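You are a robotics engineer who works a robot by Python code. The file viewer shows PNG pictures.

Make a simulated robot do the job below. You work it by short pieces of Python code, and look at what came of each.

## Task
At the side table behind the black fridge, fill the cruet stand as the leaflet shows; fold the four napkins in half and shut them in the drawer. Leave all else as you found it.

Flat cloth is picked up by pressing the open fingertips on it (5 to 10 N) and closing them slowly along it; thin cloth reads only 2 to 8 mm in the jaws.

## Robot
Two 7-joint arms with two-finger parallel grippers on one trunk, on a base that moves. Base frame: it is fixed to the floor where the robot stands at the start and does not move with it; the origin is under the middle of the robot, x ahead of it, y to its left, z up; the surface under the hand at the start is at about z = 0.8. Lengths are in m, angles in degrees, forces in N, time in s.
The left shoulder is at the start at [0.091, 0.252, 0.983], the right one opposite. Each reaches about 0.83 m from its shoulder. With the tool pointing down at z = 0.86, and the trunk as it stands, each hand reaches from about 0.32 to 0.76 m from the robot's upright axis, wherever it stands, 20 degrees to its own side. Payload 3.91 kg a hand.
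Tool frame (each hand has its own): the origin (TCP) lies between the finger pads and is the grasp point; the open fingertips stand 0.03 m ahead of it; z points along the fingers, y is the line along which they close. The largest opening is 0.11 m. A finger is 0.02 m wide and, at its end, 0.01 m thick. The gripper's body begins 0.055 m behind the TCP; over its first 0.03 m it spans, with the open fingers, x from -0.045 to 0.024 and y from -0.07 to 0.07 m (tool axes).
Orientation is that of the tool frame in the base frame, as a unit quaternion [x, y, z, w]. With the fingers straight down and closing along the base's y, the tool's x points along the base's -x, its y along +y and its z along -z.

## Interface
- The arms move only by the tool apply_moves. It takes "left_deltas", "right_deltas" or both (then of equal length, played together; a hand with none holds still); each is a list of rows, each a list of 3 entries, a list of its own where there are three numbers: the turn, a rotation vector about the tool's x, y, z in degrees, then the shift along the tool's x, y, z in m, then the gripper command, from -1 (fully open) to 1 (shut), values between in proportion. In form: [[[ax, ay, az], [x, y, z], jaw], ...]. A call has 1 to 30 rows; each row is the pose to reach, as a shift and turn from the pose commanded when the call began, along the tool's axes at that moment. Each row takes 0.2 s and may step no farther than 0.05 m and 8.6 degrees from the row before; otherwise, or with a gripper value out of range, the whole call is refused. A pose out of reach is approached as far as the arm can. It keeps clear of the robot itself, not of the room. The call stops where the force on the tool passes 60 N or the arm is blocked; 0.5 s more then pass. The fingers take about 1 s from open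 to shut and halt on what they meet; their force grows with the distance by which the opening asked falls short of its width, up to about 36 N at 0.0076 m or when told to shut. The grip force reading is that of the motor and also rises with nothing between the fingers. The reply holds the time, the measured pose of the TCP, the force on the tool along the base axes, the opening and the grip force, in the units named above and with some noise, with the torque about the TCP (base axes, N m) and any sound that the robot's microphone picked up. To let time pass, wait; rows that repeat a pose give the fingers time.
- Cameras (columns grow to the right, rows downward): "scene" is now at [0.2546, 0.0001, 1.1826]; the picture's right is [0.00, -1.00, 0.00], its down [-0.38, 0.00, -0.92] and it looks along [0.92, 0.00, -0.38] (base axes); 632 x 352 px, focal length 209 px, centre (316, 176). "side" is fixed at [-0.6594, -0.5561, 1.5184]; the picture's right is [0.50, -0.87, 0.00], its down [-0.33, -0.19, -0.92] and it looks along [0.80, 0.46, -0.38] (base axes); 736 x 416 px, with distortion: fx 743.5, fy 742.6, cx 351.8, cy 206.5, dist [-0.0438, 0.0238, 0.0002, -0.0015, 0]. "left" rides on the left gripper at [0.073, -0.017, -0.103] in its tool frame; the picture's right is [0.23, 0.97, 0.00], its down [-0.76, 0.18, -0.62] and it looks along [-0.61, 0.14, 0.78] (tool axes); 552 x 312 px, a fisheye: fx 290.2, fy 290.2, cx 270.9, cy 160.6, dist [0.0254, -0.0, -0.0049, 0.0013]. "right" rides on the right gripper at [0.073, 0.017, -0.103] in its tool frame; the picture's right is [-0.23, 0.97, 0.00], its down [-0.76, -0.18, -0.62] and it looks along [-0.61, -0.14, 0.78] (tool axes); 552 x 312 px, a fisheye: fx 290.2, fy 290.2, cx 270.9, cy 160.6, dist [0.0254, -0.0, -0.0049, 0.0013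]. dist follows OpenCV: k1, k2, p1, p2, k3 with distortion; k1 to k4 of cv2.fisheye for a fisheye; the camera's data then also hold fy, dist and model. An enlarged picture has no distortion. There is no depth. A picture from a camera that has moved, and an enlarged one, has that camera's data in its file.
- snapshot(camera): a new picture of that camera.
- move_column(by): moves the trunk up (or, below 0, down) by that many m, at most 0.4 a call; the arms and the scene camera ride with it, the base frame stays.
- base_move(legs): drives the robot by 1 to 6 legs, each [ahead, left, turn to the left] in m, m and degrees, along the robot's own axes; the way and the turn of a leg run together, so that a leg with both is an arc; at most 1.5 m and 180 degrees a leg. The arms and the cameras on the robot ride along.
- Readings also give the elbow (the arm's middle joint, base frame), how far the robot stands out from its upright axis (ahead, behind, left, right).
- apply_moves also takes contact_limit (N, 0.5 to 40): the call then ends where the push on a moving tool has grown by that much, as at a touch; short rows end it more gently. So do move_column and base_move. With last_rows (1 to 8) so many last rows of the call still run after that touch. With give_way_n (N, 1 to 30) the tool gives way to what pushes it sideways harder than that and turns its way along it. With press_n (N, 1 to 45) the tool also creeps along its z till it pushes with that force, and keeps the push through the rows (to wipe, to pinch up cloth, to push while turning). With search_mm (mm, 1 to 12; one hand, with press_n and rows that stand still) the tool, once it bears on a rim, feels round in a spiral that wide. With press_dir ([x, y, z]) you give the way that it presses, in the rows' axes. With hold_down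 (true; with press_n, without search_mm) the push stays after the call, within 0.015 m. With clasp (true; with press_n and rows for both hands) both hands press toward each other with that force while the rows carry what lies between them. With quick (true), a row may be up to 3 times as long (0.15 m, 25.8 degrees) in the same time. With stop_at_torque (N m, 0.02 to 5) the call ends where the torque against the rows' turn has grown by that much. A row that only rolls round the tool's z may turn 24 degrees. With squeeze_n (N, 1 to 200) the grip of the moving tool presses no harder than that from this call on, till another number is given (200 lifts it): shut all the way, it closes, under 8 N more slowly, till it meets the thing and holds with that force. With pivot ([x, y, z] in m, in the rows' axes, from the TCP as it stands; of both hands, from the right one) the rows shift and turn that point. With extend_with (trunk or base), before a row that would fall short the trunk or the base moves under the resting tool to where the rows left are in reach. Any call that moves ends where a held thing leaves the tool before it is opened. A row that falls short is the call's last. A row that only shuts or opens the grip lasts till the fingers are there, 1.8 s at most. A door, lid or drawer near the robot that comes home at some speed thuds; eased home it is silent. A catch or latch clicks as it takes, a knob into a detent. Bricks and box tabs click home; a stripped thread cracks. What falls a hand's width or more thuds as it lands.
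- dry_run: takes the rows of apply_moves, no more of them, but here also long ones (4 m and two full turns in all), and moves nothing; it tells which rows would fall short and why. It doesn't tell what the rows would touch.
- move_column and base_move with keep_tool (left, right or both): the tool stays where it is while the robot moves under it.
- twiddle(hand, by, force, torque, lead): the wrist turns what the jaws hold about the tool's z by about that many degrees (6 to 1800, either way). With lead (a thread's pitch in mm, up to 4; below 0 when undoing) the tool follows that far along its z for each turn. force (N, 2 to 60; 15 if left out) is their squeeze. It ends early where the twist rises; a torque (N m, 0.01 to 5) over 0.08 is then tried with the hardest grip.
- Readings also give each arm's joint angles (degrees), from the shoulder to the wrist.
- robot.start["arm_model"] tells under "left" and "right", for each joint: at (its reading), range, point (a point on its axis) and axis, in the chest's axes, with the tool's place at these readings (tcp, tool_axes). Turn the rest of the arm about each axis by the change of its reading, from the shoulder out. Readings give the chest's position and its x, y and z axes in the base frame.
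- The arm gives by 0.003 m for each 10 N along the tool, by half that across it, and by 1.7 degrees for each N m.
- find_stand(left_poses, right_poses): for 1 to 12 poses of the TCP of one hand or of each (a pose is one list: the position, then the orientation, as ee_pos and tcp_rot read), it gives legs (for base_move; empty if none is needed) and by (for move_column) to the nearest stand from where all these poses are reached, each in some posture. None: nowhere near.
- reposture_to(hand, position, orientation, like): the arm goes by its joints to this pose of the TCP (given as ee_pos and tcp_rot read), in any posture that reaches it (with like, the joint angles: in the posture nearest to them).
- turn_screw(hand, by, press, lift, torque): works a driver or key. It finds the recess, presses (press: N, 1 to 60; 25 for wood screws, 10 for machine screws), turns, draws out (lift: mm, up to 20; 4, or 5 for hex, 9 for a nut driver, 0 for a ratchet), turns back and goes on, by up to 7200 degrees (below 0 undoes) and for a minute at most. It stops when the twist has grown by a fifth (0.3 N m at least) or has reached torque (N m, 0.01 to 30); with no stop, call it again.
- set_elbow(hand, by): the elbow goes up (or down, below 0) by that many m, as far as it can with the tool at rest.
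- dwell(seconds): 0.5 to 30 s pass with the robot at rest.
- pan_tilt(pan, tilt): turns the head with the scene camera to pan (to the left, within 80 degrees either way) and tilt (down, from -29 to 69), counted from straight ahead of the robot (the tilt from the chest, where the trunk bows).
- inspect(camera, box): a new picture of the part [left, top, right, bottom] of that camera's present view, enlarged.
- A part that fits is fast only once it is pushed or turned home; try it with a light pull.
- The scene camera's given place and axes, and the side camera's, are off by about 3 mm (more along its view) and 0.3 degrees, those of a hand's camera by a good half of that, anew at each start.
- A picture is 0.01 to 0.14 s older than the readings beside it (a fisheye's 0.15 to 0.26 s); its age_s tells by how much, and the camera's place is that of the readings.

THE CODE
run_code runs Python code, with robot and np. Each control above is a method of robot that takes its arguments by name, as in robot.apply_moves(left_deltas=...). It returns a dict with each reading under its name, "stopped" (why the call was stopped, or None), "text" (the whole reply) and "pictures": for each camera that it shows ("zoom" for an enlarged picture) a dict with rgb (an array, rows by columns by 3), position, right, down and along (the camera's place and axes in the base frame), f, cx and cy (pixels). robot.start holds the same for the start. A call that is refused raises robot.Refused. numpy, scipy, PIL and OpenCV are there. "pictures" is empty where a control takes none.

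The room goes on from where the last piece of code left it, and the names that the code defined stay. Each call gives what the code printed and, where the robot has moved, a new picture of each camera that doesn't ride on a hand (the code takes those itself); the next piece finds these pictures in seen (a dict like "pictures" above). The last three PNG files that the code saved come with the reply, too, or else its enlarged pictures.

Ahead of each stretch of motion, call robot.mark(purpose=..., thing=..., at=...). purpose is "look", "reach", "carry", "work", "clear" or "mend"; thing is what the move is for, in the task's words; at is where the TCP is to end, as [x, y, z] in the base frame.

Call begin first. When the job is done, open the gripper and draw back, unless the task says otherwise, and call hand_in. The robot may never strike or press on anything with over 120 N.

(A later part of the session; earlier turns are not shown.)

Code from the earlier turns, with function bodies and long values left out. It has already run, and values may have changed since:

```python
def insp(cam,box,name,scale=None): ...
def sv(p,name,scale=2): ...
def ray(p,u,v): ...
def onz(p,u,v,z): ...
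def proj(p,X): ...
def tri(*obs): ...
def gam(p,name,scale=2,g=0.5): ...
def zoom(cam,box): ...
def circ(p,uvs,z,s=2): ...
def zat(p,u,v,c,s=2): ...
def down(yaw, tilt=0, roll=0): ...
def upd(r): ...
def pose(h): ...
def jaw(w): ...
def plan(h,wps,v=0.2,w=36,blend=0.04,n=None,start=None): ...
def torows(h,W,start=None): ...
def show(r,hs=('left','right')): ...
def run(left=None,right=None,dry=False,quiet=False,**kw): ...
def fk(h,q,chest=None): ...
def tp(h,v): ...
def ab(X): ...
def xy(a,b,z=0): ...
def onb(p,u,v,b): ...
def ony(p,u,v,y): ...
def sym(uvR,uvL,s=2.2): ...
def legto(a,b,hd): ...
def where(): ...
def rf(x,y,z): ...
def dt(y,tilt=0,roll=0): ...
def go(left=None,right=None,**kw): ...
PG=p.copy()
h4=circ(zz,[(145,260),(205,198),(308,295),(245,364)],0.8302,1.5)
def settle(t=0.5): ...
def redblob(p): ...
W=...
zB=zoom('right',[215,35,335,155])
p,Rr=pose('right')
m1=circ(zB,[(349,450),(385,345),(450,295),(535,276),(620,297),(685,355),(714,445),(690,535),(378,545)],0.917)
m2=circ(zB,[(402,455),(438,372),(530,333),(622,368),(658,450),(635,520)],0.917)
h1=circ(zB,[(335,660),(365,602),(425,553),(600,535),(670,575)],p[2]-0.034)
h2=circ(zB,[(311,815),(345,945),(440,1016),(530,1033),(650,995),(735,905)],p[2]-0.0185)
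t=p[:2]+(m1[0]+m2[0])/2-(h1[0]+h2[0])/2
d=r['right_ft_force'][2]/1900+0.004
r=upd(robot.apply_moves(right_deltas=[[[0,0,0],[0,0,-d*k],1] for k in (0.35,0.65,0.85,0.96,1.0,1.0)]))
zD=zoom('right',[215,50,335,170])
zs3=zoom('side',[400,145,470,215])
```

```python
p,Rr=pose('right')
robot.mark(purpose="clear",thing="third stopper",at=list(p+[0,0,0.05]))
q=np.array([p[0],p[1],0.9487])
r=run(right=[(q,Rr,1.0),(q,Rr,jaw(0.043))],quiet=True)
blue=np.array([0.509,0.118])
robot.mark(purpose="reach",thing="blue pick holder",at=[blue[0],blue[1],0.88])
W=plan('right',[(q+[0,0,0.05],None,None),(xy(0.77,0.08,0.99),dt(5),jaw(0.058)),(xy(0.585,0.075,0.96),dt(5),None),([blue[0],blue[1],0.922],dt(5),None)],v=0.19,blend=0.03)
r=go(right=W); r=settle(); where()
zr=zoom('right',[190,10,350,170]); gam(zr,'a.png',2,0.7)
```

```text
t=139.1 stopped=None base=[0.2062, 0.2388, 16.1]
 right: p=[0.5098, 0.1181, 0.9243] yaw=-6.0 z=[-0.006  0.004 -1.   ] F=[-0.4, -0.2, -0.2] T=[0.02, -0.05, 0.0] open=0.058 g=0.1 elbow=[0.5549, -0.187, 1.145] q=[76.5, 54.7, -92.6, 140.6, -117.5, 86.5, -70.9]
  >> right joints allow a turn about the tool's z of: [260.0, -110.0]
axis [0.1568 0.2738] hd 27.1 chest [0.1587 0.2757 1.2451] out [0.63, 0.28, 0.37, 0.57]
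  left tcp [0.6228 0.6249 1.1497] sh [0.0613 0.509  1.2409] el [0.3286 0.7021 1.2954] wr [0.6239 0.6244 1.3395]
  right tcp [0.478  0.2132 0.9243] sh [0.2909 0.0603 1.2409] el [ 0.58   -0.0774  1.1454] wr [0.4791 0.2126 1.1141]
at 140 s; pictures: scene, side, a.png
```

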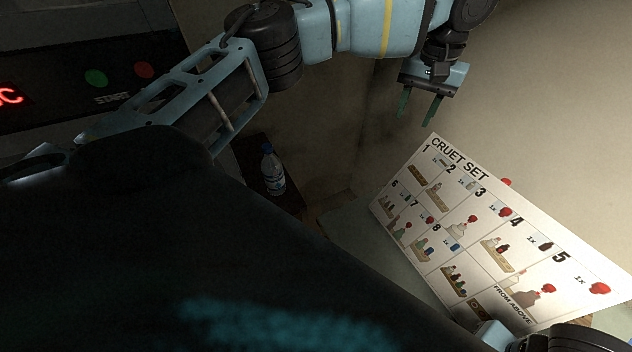

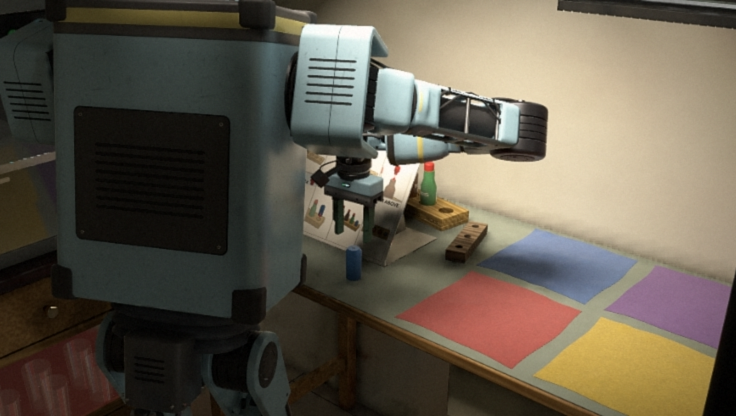

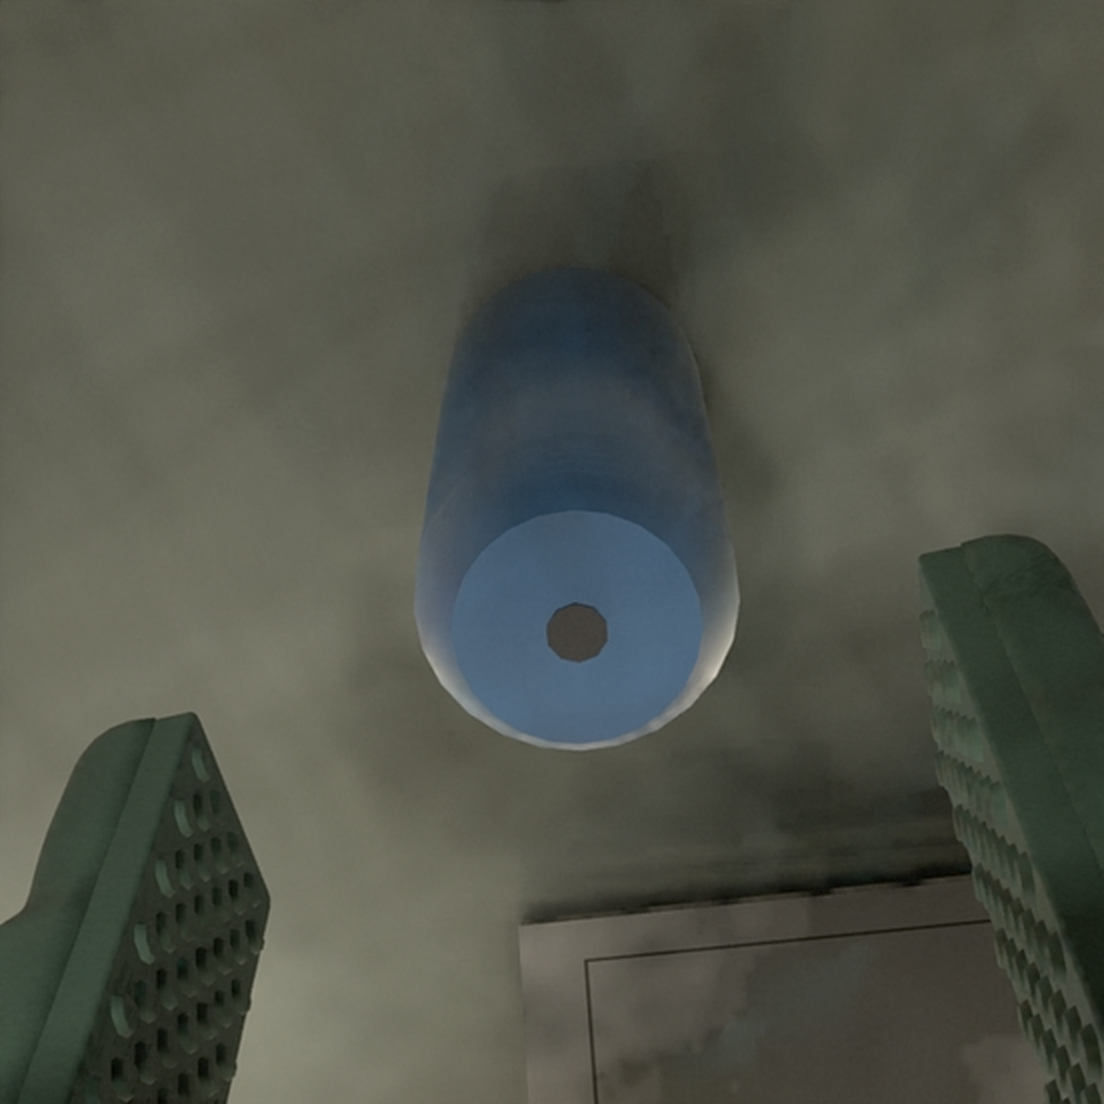

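```python
t=onz(zr,577/2,632/2,0.871); print(t,circ(zr,[(458,335),(490,295),(530,273),(575,267),(625,278),(665,305),(692,345)],0.8),'leaf BR',onz(zr,520/2,925/2,0.806))
t=t[:2]+[0.0003,0]
W=plan('right',[([t[0],t[1],0.9],dt(5),jaw(0.052)),([t[0],t[1],0.879],dt(5),jaw(0.046))],v=0.09,blend=0.01)
W+=[(W[-1][0],W[-1][1],1.0)]
r=go(right=W,squeeze_n=18); zgrip=pose('right')[0][2]
H4=h4[0]
robot.mark(purpose="carry",thing="blue pick holder",at=[H4[0],H4[1],0.891])
p,Rr=pose('right')
W=plan('right',[(p+[0,0,0.04],None,None),(xy(0.575,0.075,0.955),dt(5),None),(xy(0.78,0.09,0.965),dt(0),None),([H4[0],H4[1],0.96],dt(0),None),([H4[0],H4[1],0.931],dt(0),None)],v=0.17,blend=0.025)
r=go(right=W); r=settle(); where()
zz=zoom('right',[205,10,345,110]); gam(zz,'a.png',2,0.6)
```

```text
[0.5102 0.1189 0.871 ] (array([0.5123, 0.1182]), np.float64(0.0166), 0.0001) leaf BR [0.5817 0.0862 0.806 ]
t=141.8 stopped=None base=[0.2062, 0.2388, 16.1]
 right: p=[0.5106, 0.1192, 0.879] yaw=-6.0 z=[-0.002  0.    -1.   ] F=[-0.3, -0.1, 1.0] T=[0.06, 0.01, 0.0] open=0.0308 g=13.1 elbow=[0.549, -0.1821, 1.124] q=[71.6, 53.1, -95.7, 135.7, -124.7, 82.9, -72.1]
  >> right joints allow a turn about the tool's z of: [270.0, -120.0]
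t=143.4 stopped=stopped in row 5 (right hand): the held thing left the tool; the commanded pose is now the measured one base=[0.2062, 0.2388, 16.1]
 right: p=[0.5386, 0.0542, 0.9345] yaw=-6.4 z=[-0.    -0.004 -1.   ] F=[-0.4, 0.0, 0.0] T=[-0.01, -0.04, 0.0] open=0.0076 g=0.1 elbow=[0.5079, -0.2469, 1.178] q=[77.2, 69.0, -90.2, 140.7, -114.1, 82.5, -84.1]
  >> right joints allow a turn about the tool's z of: [260.0, -90.0]
  >> stopped in row 5 (right hand): the held thing left the tool; the commanded pose is now the measured one
axis [0.1568 0.2738] hd 27.1 chest [0.1586 0.2757 1.2451] out [0.63, 0.28, 0.37, 0.61]
  left tcp [0.6228 0.6248 1.1497] sh [0.0612 0.509  1.2409] el [0.3284 0.702  1.2959] wr [0.6236 0.6243 1.3405]
  right tcp [0.5184 0.156  0.9345] sh [0.2908 0.0603 1.2409] el [ 0.5462 -0.146   1.1784] wr [0.518  0.1567 1.1249]
at 144 s; pictures: scene, side, a.png
```

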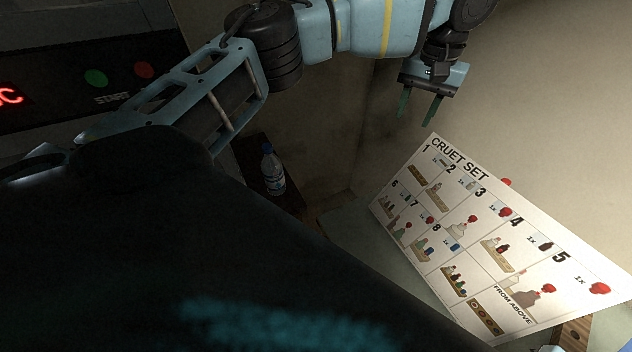

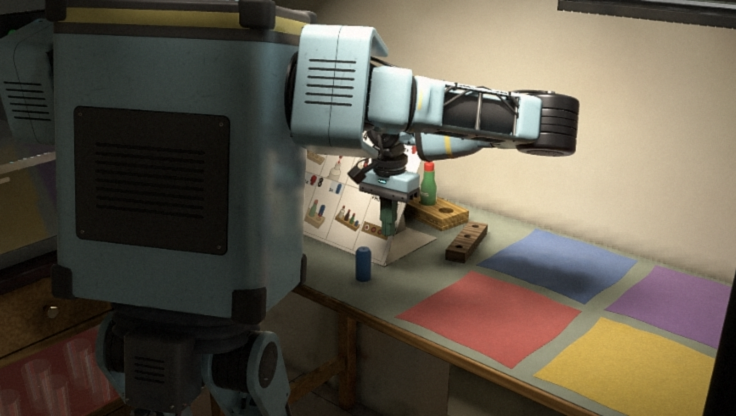

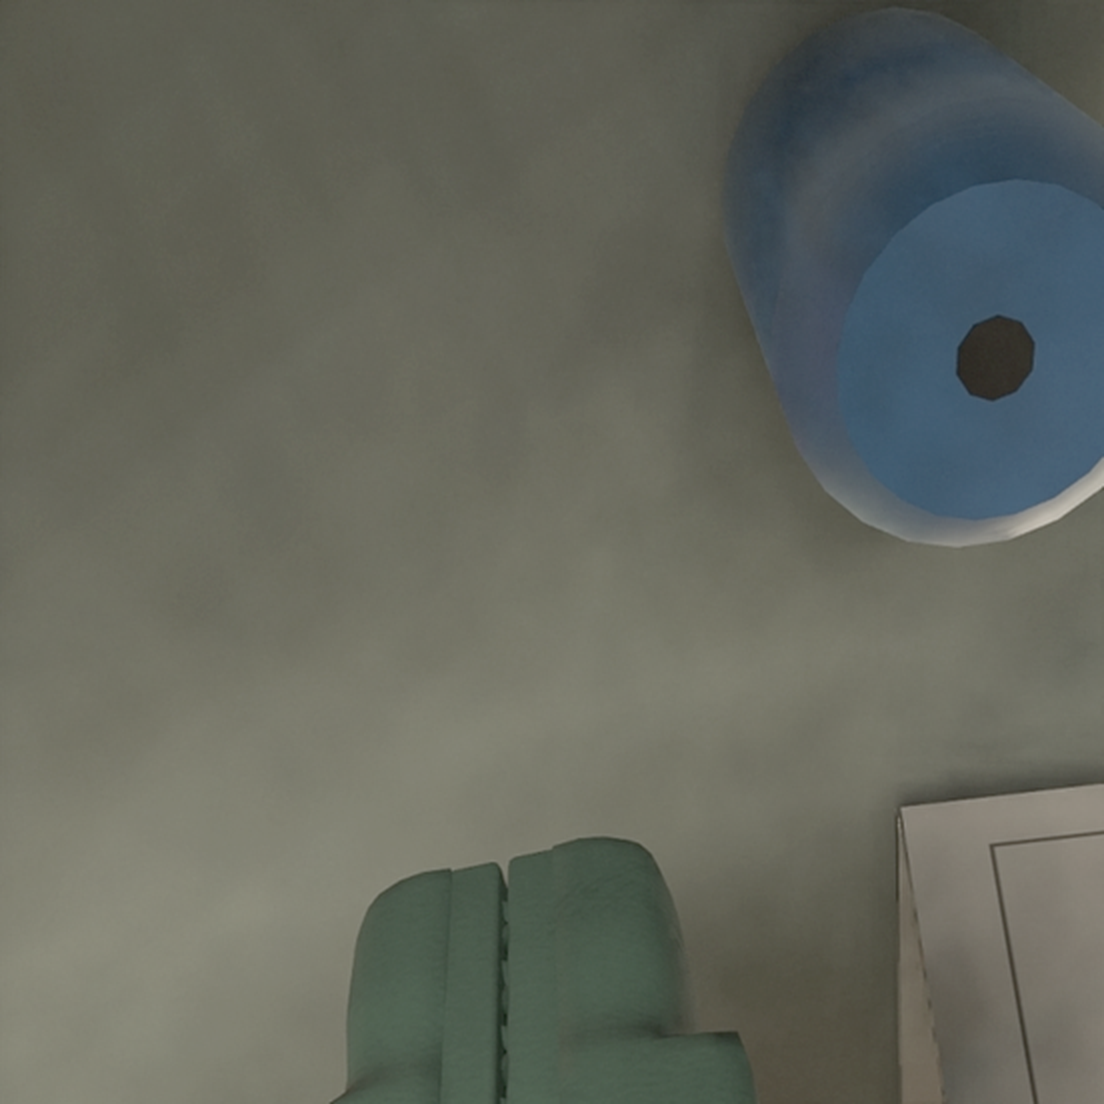

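```python
t=onz(zz,995/2,357/2,0.871); print(t,ab(t))
t=t[:2]+[0.001,0]
robot.mark(purpose="mend",thing="blue pick holder",at=[t[0],t[1],0.875])
W=plan('right',[([t[0],t[1],0.922],dt(5),jaw(0.058))],n=4)
r=go(right=W,squeeze_n=200); r=settle()
zr=zoom('right',[190,10,350,170]); gam(zr,'a.png',2,0.7)
```

```text
[0.5164 0.0988 0.871 ] [0.488  0.1955 0.871 ]
t=145.2 stopped=None base=[0.2063, 0.2389, 16.1]
 right: p=[0.5173, 0.0987, 0.9218] yaw=-5.8 z=[ 0.008  0.002 -1.   ] F=[-0.1, -0.2, -0.2] T=[0.03, -0.02, -0.01] open=0.0577 g=0.1 elbow=[0.5398, -0.207, 1.1489] q=[74.7, 58.9, -91.1, 141.0, -118.6, 85.8, -74.7]
  >> right joints allow a turn about the tool's z of: [260.0, -100.0]
at 146 s; pictures: scene, side, a.png
```

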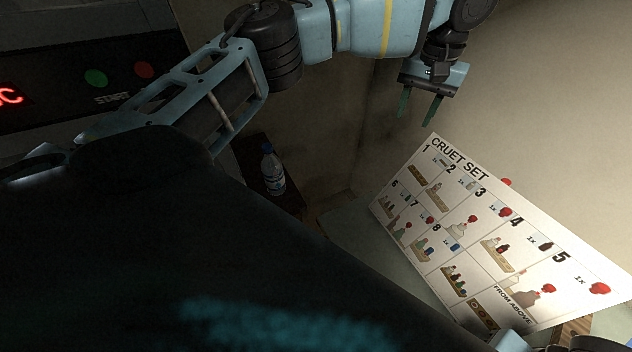

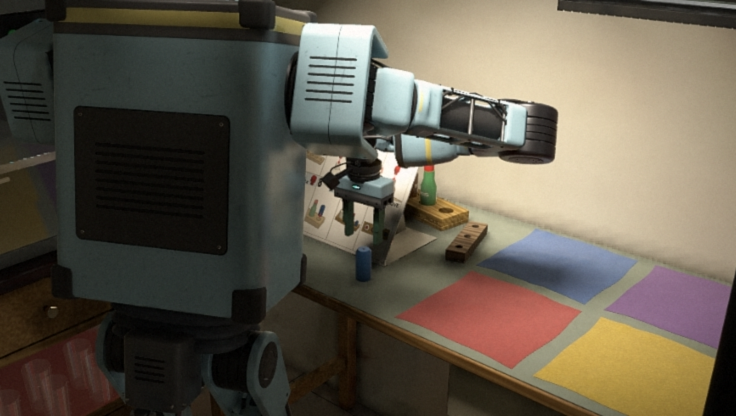

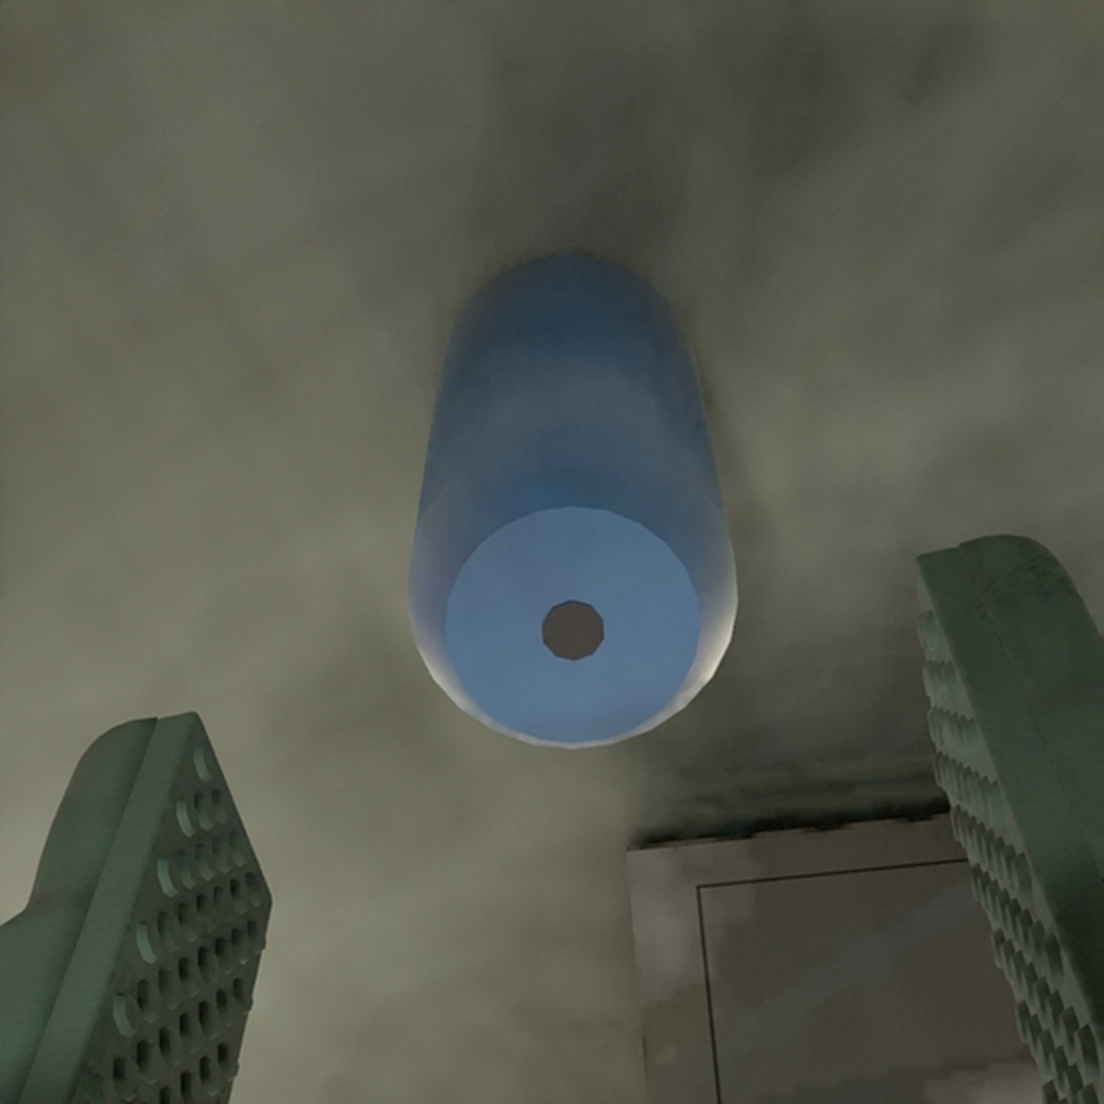

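```python
t=onz(zr,573/2,630/2,0.870); print(t)
t=t[:2]+[0.0003,0]
W=plan('right',[([t[0],t[1],0.895],dt(5),jaw(0.052)),([t[0],t[1],0.868],dt(5),jaw(0.046))],v=0.1,blend=0.01)
W+=[(W[-1][0],W[-1][1],1.0)]
r=go(right=W); zgrip=pose('right')[0][2]
zg=zoom('right',[190,10,350,210]); gam(zg,'a.png',1.5,0.7)
assert r['right_grasp_force']>30
```

```text
[0.5168 0.0992 0.87  ]
t=148.0 stopped=None base=[0.2062, 0.2388, 16.1]
 right: p=[0.5169, 0.0996, 0.8684] yaw=-5.8 z=[-0.004 -0.002 -1.   ] F=[-0.4, -0.4, 0.0] T=[0.03, -0.04, 0.01] open=0.0305 g=36.2 elbow=[0.5339, -0.201, 1.125] q=[68.8, 57.0, -94.5, 134.9, -126.0, 80.8, -76.4]
  >> right joints allow a turn about the tool's z of: [280.0, -100.0]
at 148 s; pictures: scene, side, a.png
```

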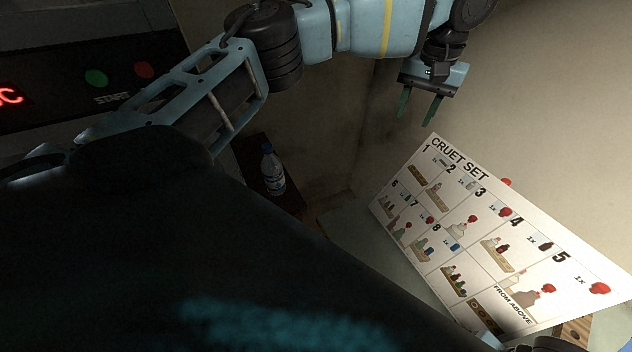

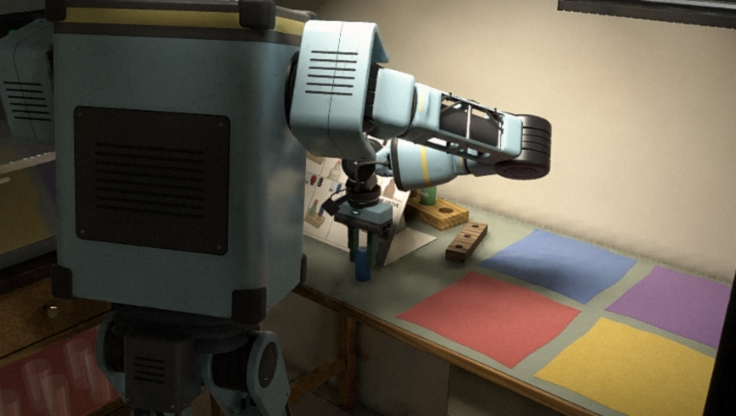

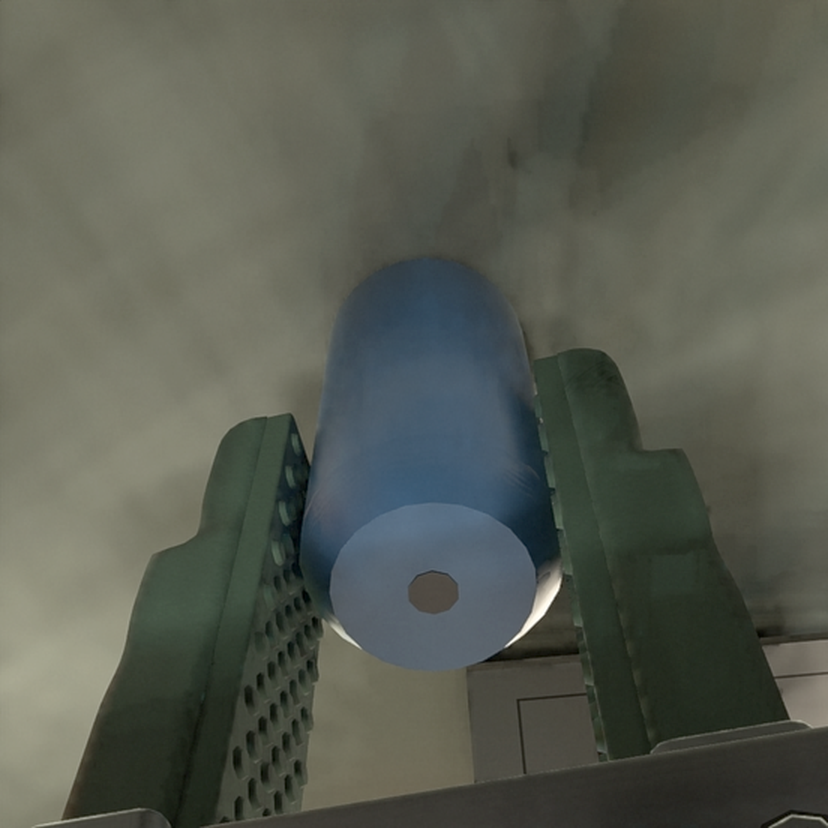

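```python
robot.mark(purpose="carry",thing="blue pick holder",at=[H4[0],H4[1],0.88])
p,Rr=pose('right')
W=plan('right',[(p+[0,0,0.016],None,None),(xy(0.56,0.075,0.89),dt(0),None)],v=0.15,blend=0.012)
r=go(right=W)
zg=zoom('right',[190,10,350,210]); gam(zg,'a.png',1.5,0.7)
```

```text
t=150.1 stopped=None base=[0.2062, 0.2388, 16.1]
 right: p=[0.5636, -0.0341, 0.8896] yaw=-11.1 z=[ 0.002 -0.002 -1.   ] F=[0.0, -0.2, -0.8] T=[0.01, 0.01, 0.0] open=0.0305 g=35.7 elbow=[0.446, -0.2921, 1.2009] q=[69.5, 82.5, -90.6, 132.5, -116.8, 69.4, -97.8]
  >> right joints allow a turn about the tool's z of: [270.0, -70.0]
at 150 s; pictures: scene, side, a.png
```

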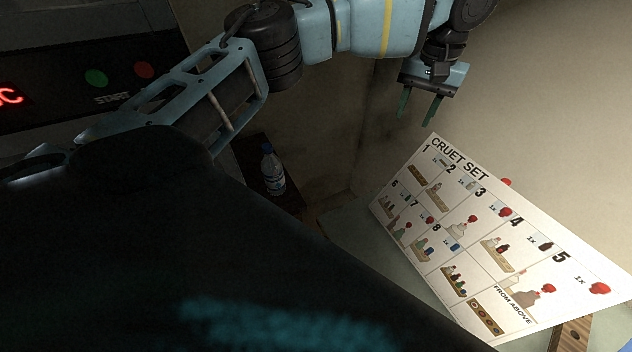

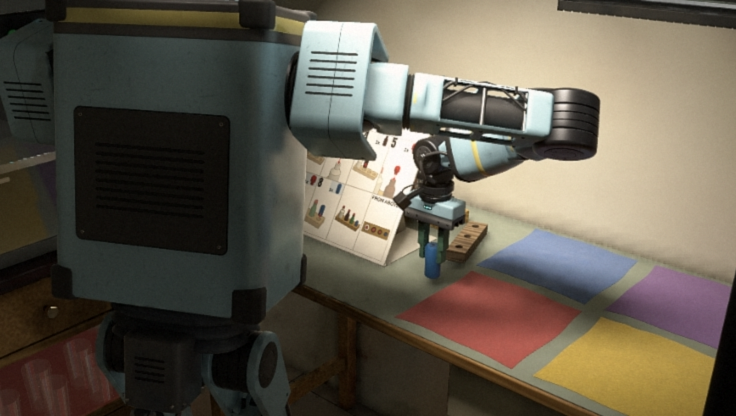

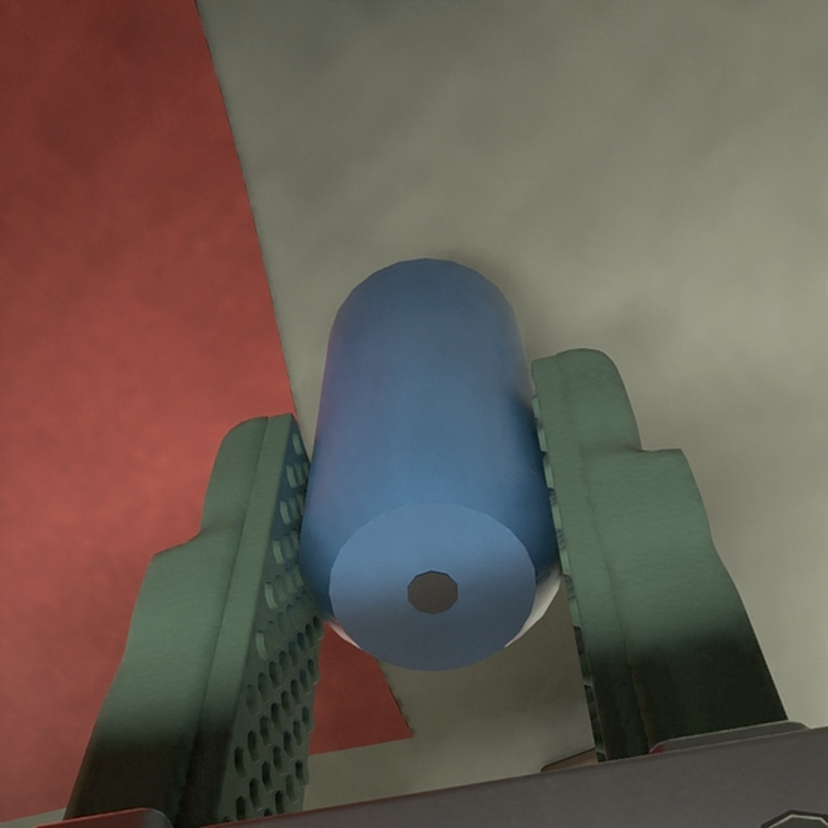

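```python
W=plan('right',[(xy(0.63,0.07,0.94),dt(-3),None),(xy(0.78,0.09,0.96),dt(-25),None),([H4[0],H4[1],0.955],dt(-50),None),([H4[0],H4[1],0.92],dt(-50),None)],v=0.17,blend=0.025)
r=go(right=W); r=settle(); where()
def segd(X,A,B):
    t=np.clip((X-A)@(B-A)/((B-A)@(B-A)),0,1); return np.linalg.norm(X-A-t*(B-A)),t
P=fk('right',r['right_joint angles'])[2]; print(segd(np.array([0.698,0.052,1.076]),P[3],P[5]))
zz=zoom('right',[205,10,345,130]); gam(zz,'a.png',2,0.6)
```

```text
t=153.7 stopped=None base=[0.2062, 0.2389, 16.1]
 right: p=[0.8612, 0.067, 0.9189] yaw=-61.3 z=[-0.005  0.003 -1.   ] F=[-0.4, 0.1, -0.4] T=[0.0, -0.04, 0.0] open=0.0305 g=36.3 elbow=[0.6062, -0.098, 1.1622] q=[85.3, 38.4, -81.9, 60.7, -100.1, 81.3, -80.5]
  >> right joints allow a turn about the tool's z of: [250.0, -90.0]
axis [0.1568 0.2738] hd 27.1 chest [0.1591 0.2763 1.2443] out [0.64, 0.28, 0.37, 0.5]
  left tcp [0.6228 0.6249 1.1496] sh [0.0617 0.5096 1.24  ] el [0.3285 0.7031 1.2952] wr [0.6236 0.6248 1.3398]
  right tcp [0.8325 0.23   0.919 ] sh [0.2913 0.0609 1.24  ] el [0.6135 0.0197 1.1618] wr [0.8335 0.2299 1.1093]
(np.float64(0.09565146722369694), np.float64(0.552527584224614))
at 154 s; pictures: scene, side, a.png
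```

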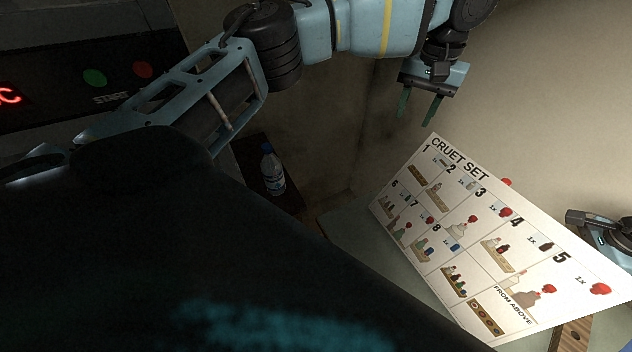

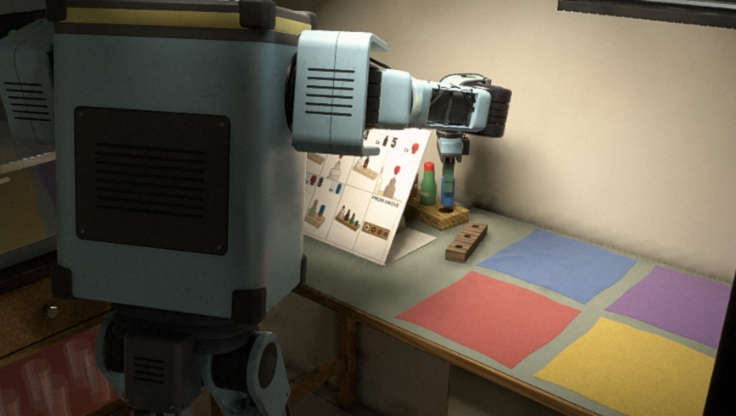

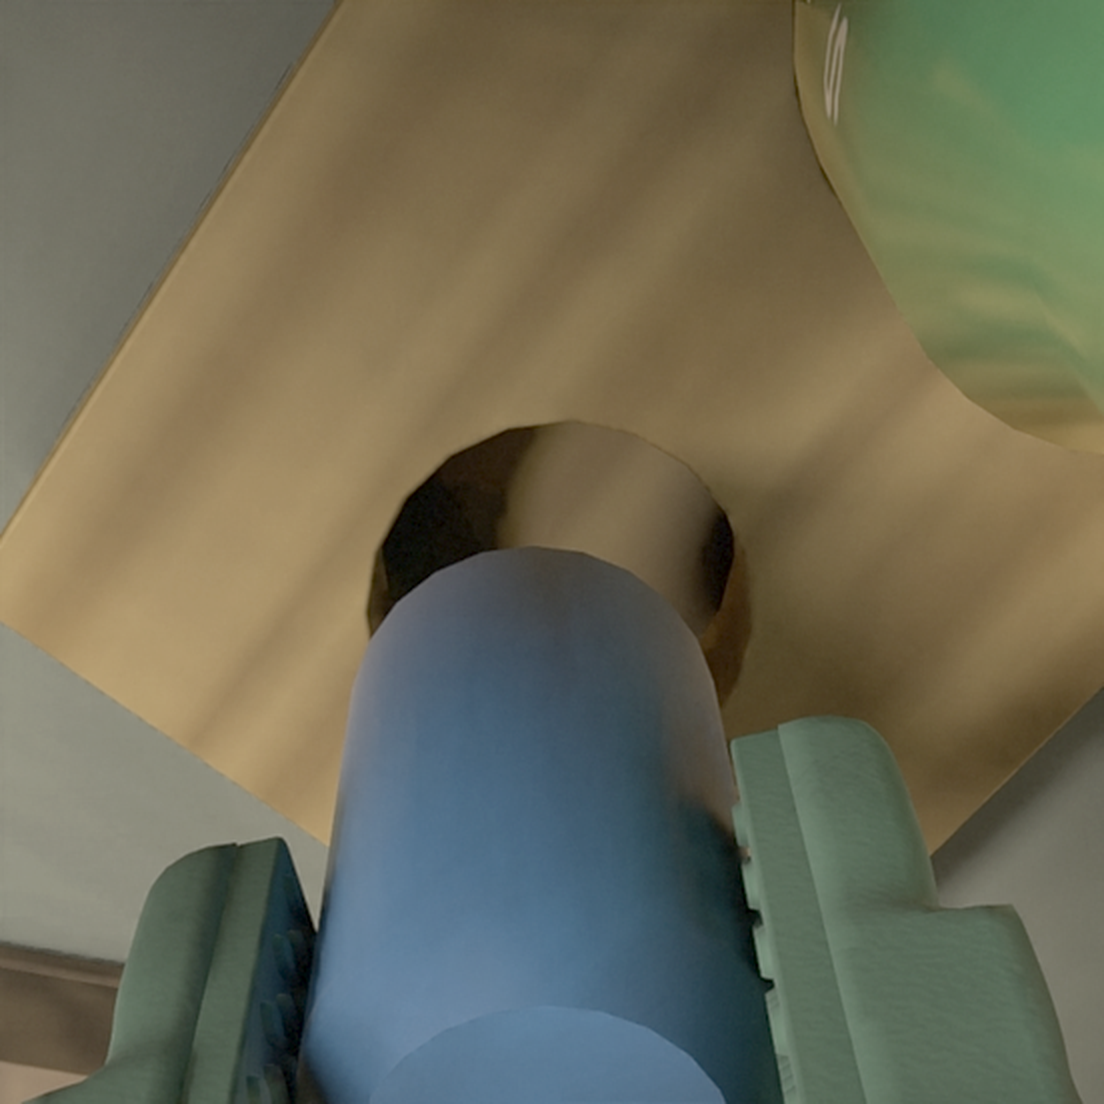

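```python
p,Rr=pose('right')
hc=circ(zz,[(367,615),(376,555),(405,500),(450,456),(505,430),(570,420),(635,434),(690,467),(728,515),(749,570),(750,635),(738,680)],0.8302)
bc=circ(zz,[(368,645),(398,602),(440,569),(485,551),(535,546),(585,553),(630,572),(670,603),(700,643)],p[2]-0.0692)
print(hc,bc,p)
tgt=p[:2]+hc[0]-bc[0]+(tp('right',[0,0,0.0692])-p)[:2]; print(tgt)
assert np.linalg.norm(tgt-p[:2])<0.005
W=plan('right',[([tgt[0],tgt[1],0.909],dt(-50),None),([tgt[0],tgt[1],0.874],None,None)],n=8,blend=0.003)
r=run(right=W,contact_limit=4); where()
zz=zoom('right',[130,0,400,220]); gam(zz,'a.png',1.5,0.6)
zs3=zoom('side',[400,145,480,235]); gam(zs3,'c.png',1.5,0.8)
```

```text
(array([0.8637, 0.0665]), np.float64(0.0185), 0.0001) (array([0.8618, 0.0634]), np.float64(0.0165), 0.0001) [0.8611 0.0669 0.919 ]
[0.8626 0.0702]
t=156.7 stopped=stopped in row 8 (right hand): the force on the tool changed by as much as was asked; the commanded pose now lies on the row's line, as far along as the tool got base=[0.2063, 0.2389, 16.1]
 right: p=[0.8632, 0.0706, 0.8811] yaw=-60.9 z=[ 0.002 -0.001 -1.   ] F=[-0.2, -0.2, -0.1] T=[0.06, -0.03, 0.01] open=0.0305 g=36.2 elbow=[0.6059, -0.083, 1.1451] q=[82.3, 35.5, -82.6, 55.8, -101.3, 77.2, -82.5]
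  >> right joints allow a turn about the tool's z of: [260.0, -90.0]
  >> stopped in row 8 (right hand): the force on the tool changed by as much as was asked; the commanded pose now lies on the row's line, as far along as the tool got
axis [0.1569 0.2739] hd 27.1 chest [0.159  0.2763 1.2442] out [0.64, 0.28, 0.37, 0.49]
  left tcp [0.6227 0.6249 1.1496] sh [0.0616 0.5096 1.2399] el [0.3284 0.703  1.295 ] wr [0.6235 0.6248 1.3396]
  right tcp [0.8339 0.234  0.8811] sh [0.2912 0.0609 1.2399] el [0.6103 0.0342 1.1443] wr [0.8332 0.2347 1.0707]
at 157 s; pictures: scene, side, a.png, c.png
```

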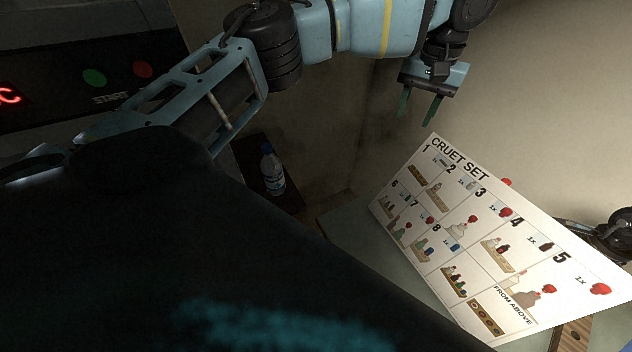

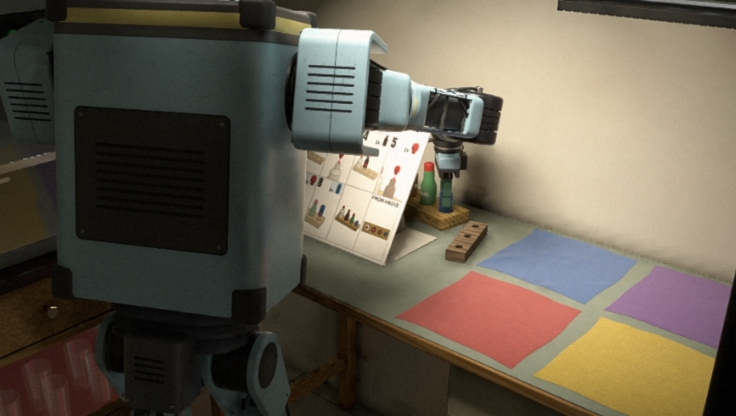

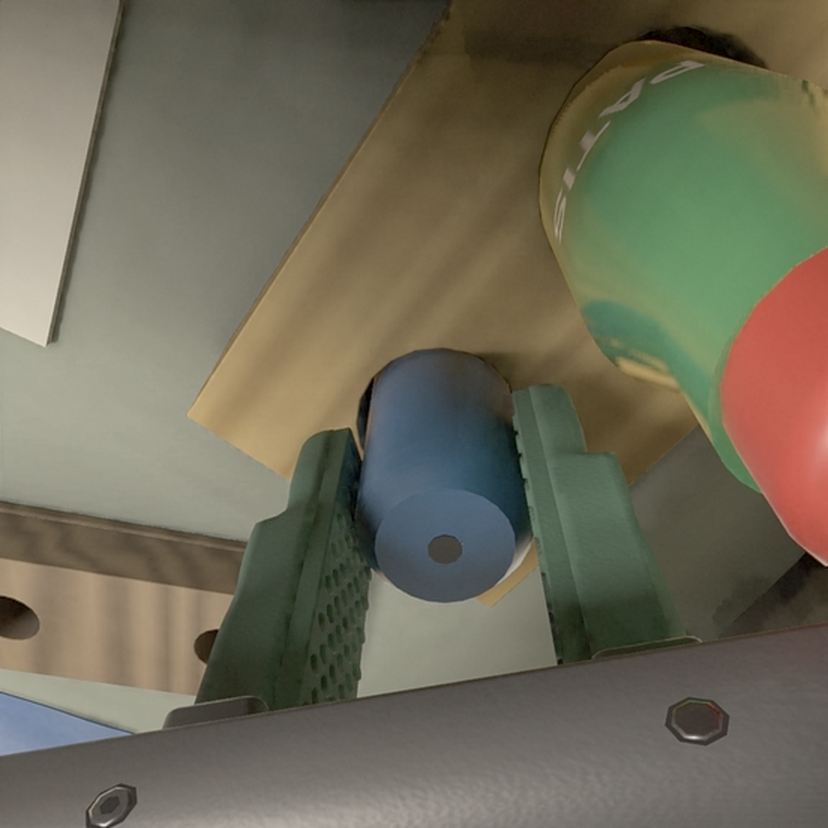

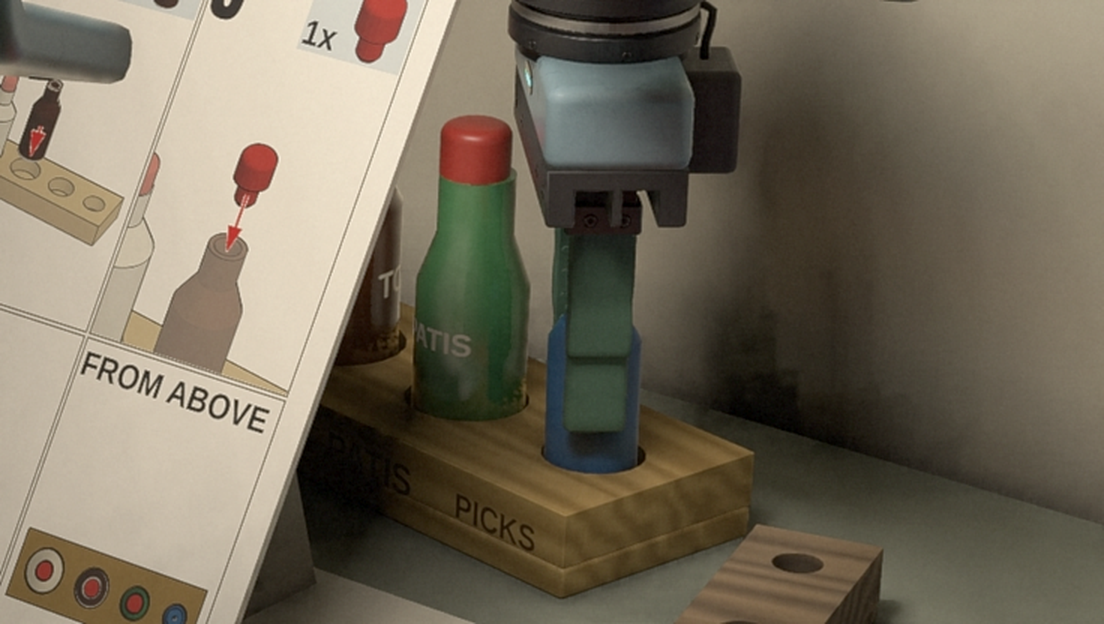

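```python
p,Rr=pose('right')
robot.mark(purpose="clear",thing="blue pick holder",at=list(xy(0.66,-0.05,1.0)))
r=run(right=[(p,Rr,jaw(0.046))],quiet=True)
W=plan('right',[(p+[0,0,0.075],None,None),(xy(0.79,0.06,0.99),dt(-10),jaw(0.06)),(xy(0.66,-0.04,1.0),dt(20),None)],v=0.19,blend=0.03)
r=go(right=W)
robot.mark(purpose="reach",thing="drawer knob",at=list(xy(0.38,-0.257,0.71)))
r=upd(robot.base_move(legs=[legto(0.24,0.215,5)])); where()
r=upd(robot.pan_tilt(pan=-55,tilt=50)); print(r['head pan, tilt'])
zfin=zoom('left',[120,0,400,150]); gam(zfin,'a.png',2,0.7)
S5=robot.snapshot(camera='scene')['pictures']['scene']; gam(S5,'b.png',2,0.7)
zk=zoom('side',[440,330,640,416]); gam(zk,'c.png',1.5,0.5)
```

```text
t=160.5 stopped=None base=[0.2062, 0.2388, 16.1]
 right: p=[0.6397, -0.1657, 0.9992] yaw=9.1 z=[ 0.004  0.002 -1.   ] F=[0.0, -0.3, -0.5] T=[0.04, 0.01, -0.01] open=0.0605 g=0.2 elbow=[0.3792, -0.3201, 1.251] q=[80.3, 97.6, -79.3, 117.3, -92.6, 78.5, -152.7]
  >> right joints allow a turn about the tool's z of: [320.0, -10.0]
axis [0.2414 0.2176] hd 4.5 chest [0.2422 0.2157 1.2443] out [0.63, 0.28, 0.37, 0.65]
  left tcp [0.8042 0.3585 1.1497] sh [0.2424 0.4684 1.2401] el [0.5632 0.5439 1.2952] wr [0.8052 0.3578 1.3396]
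  right tcp [ 0.5822 -0.2696  0.9992] sh [ 0.2809 -0.0341  1.2399] el [ 0.2954 -0.3678  1.2503] wr [ 0.5818 -0.27    1.1892]
[-55.0, 50.1]
at 164 s; pictures: scene, side, a.png, b.png, c.png
```

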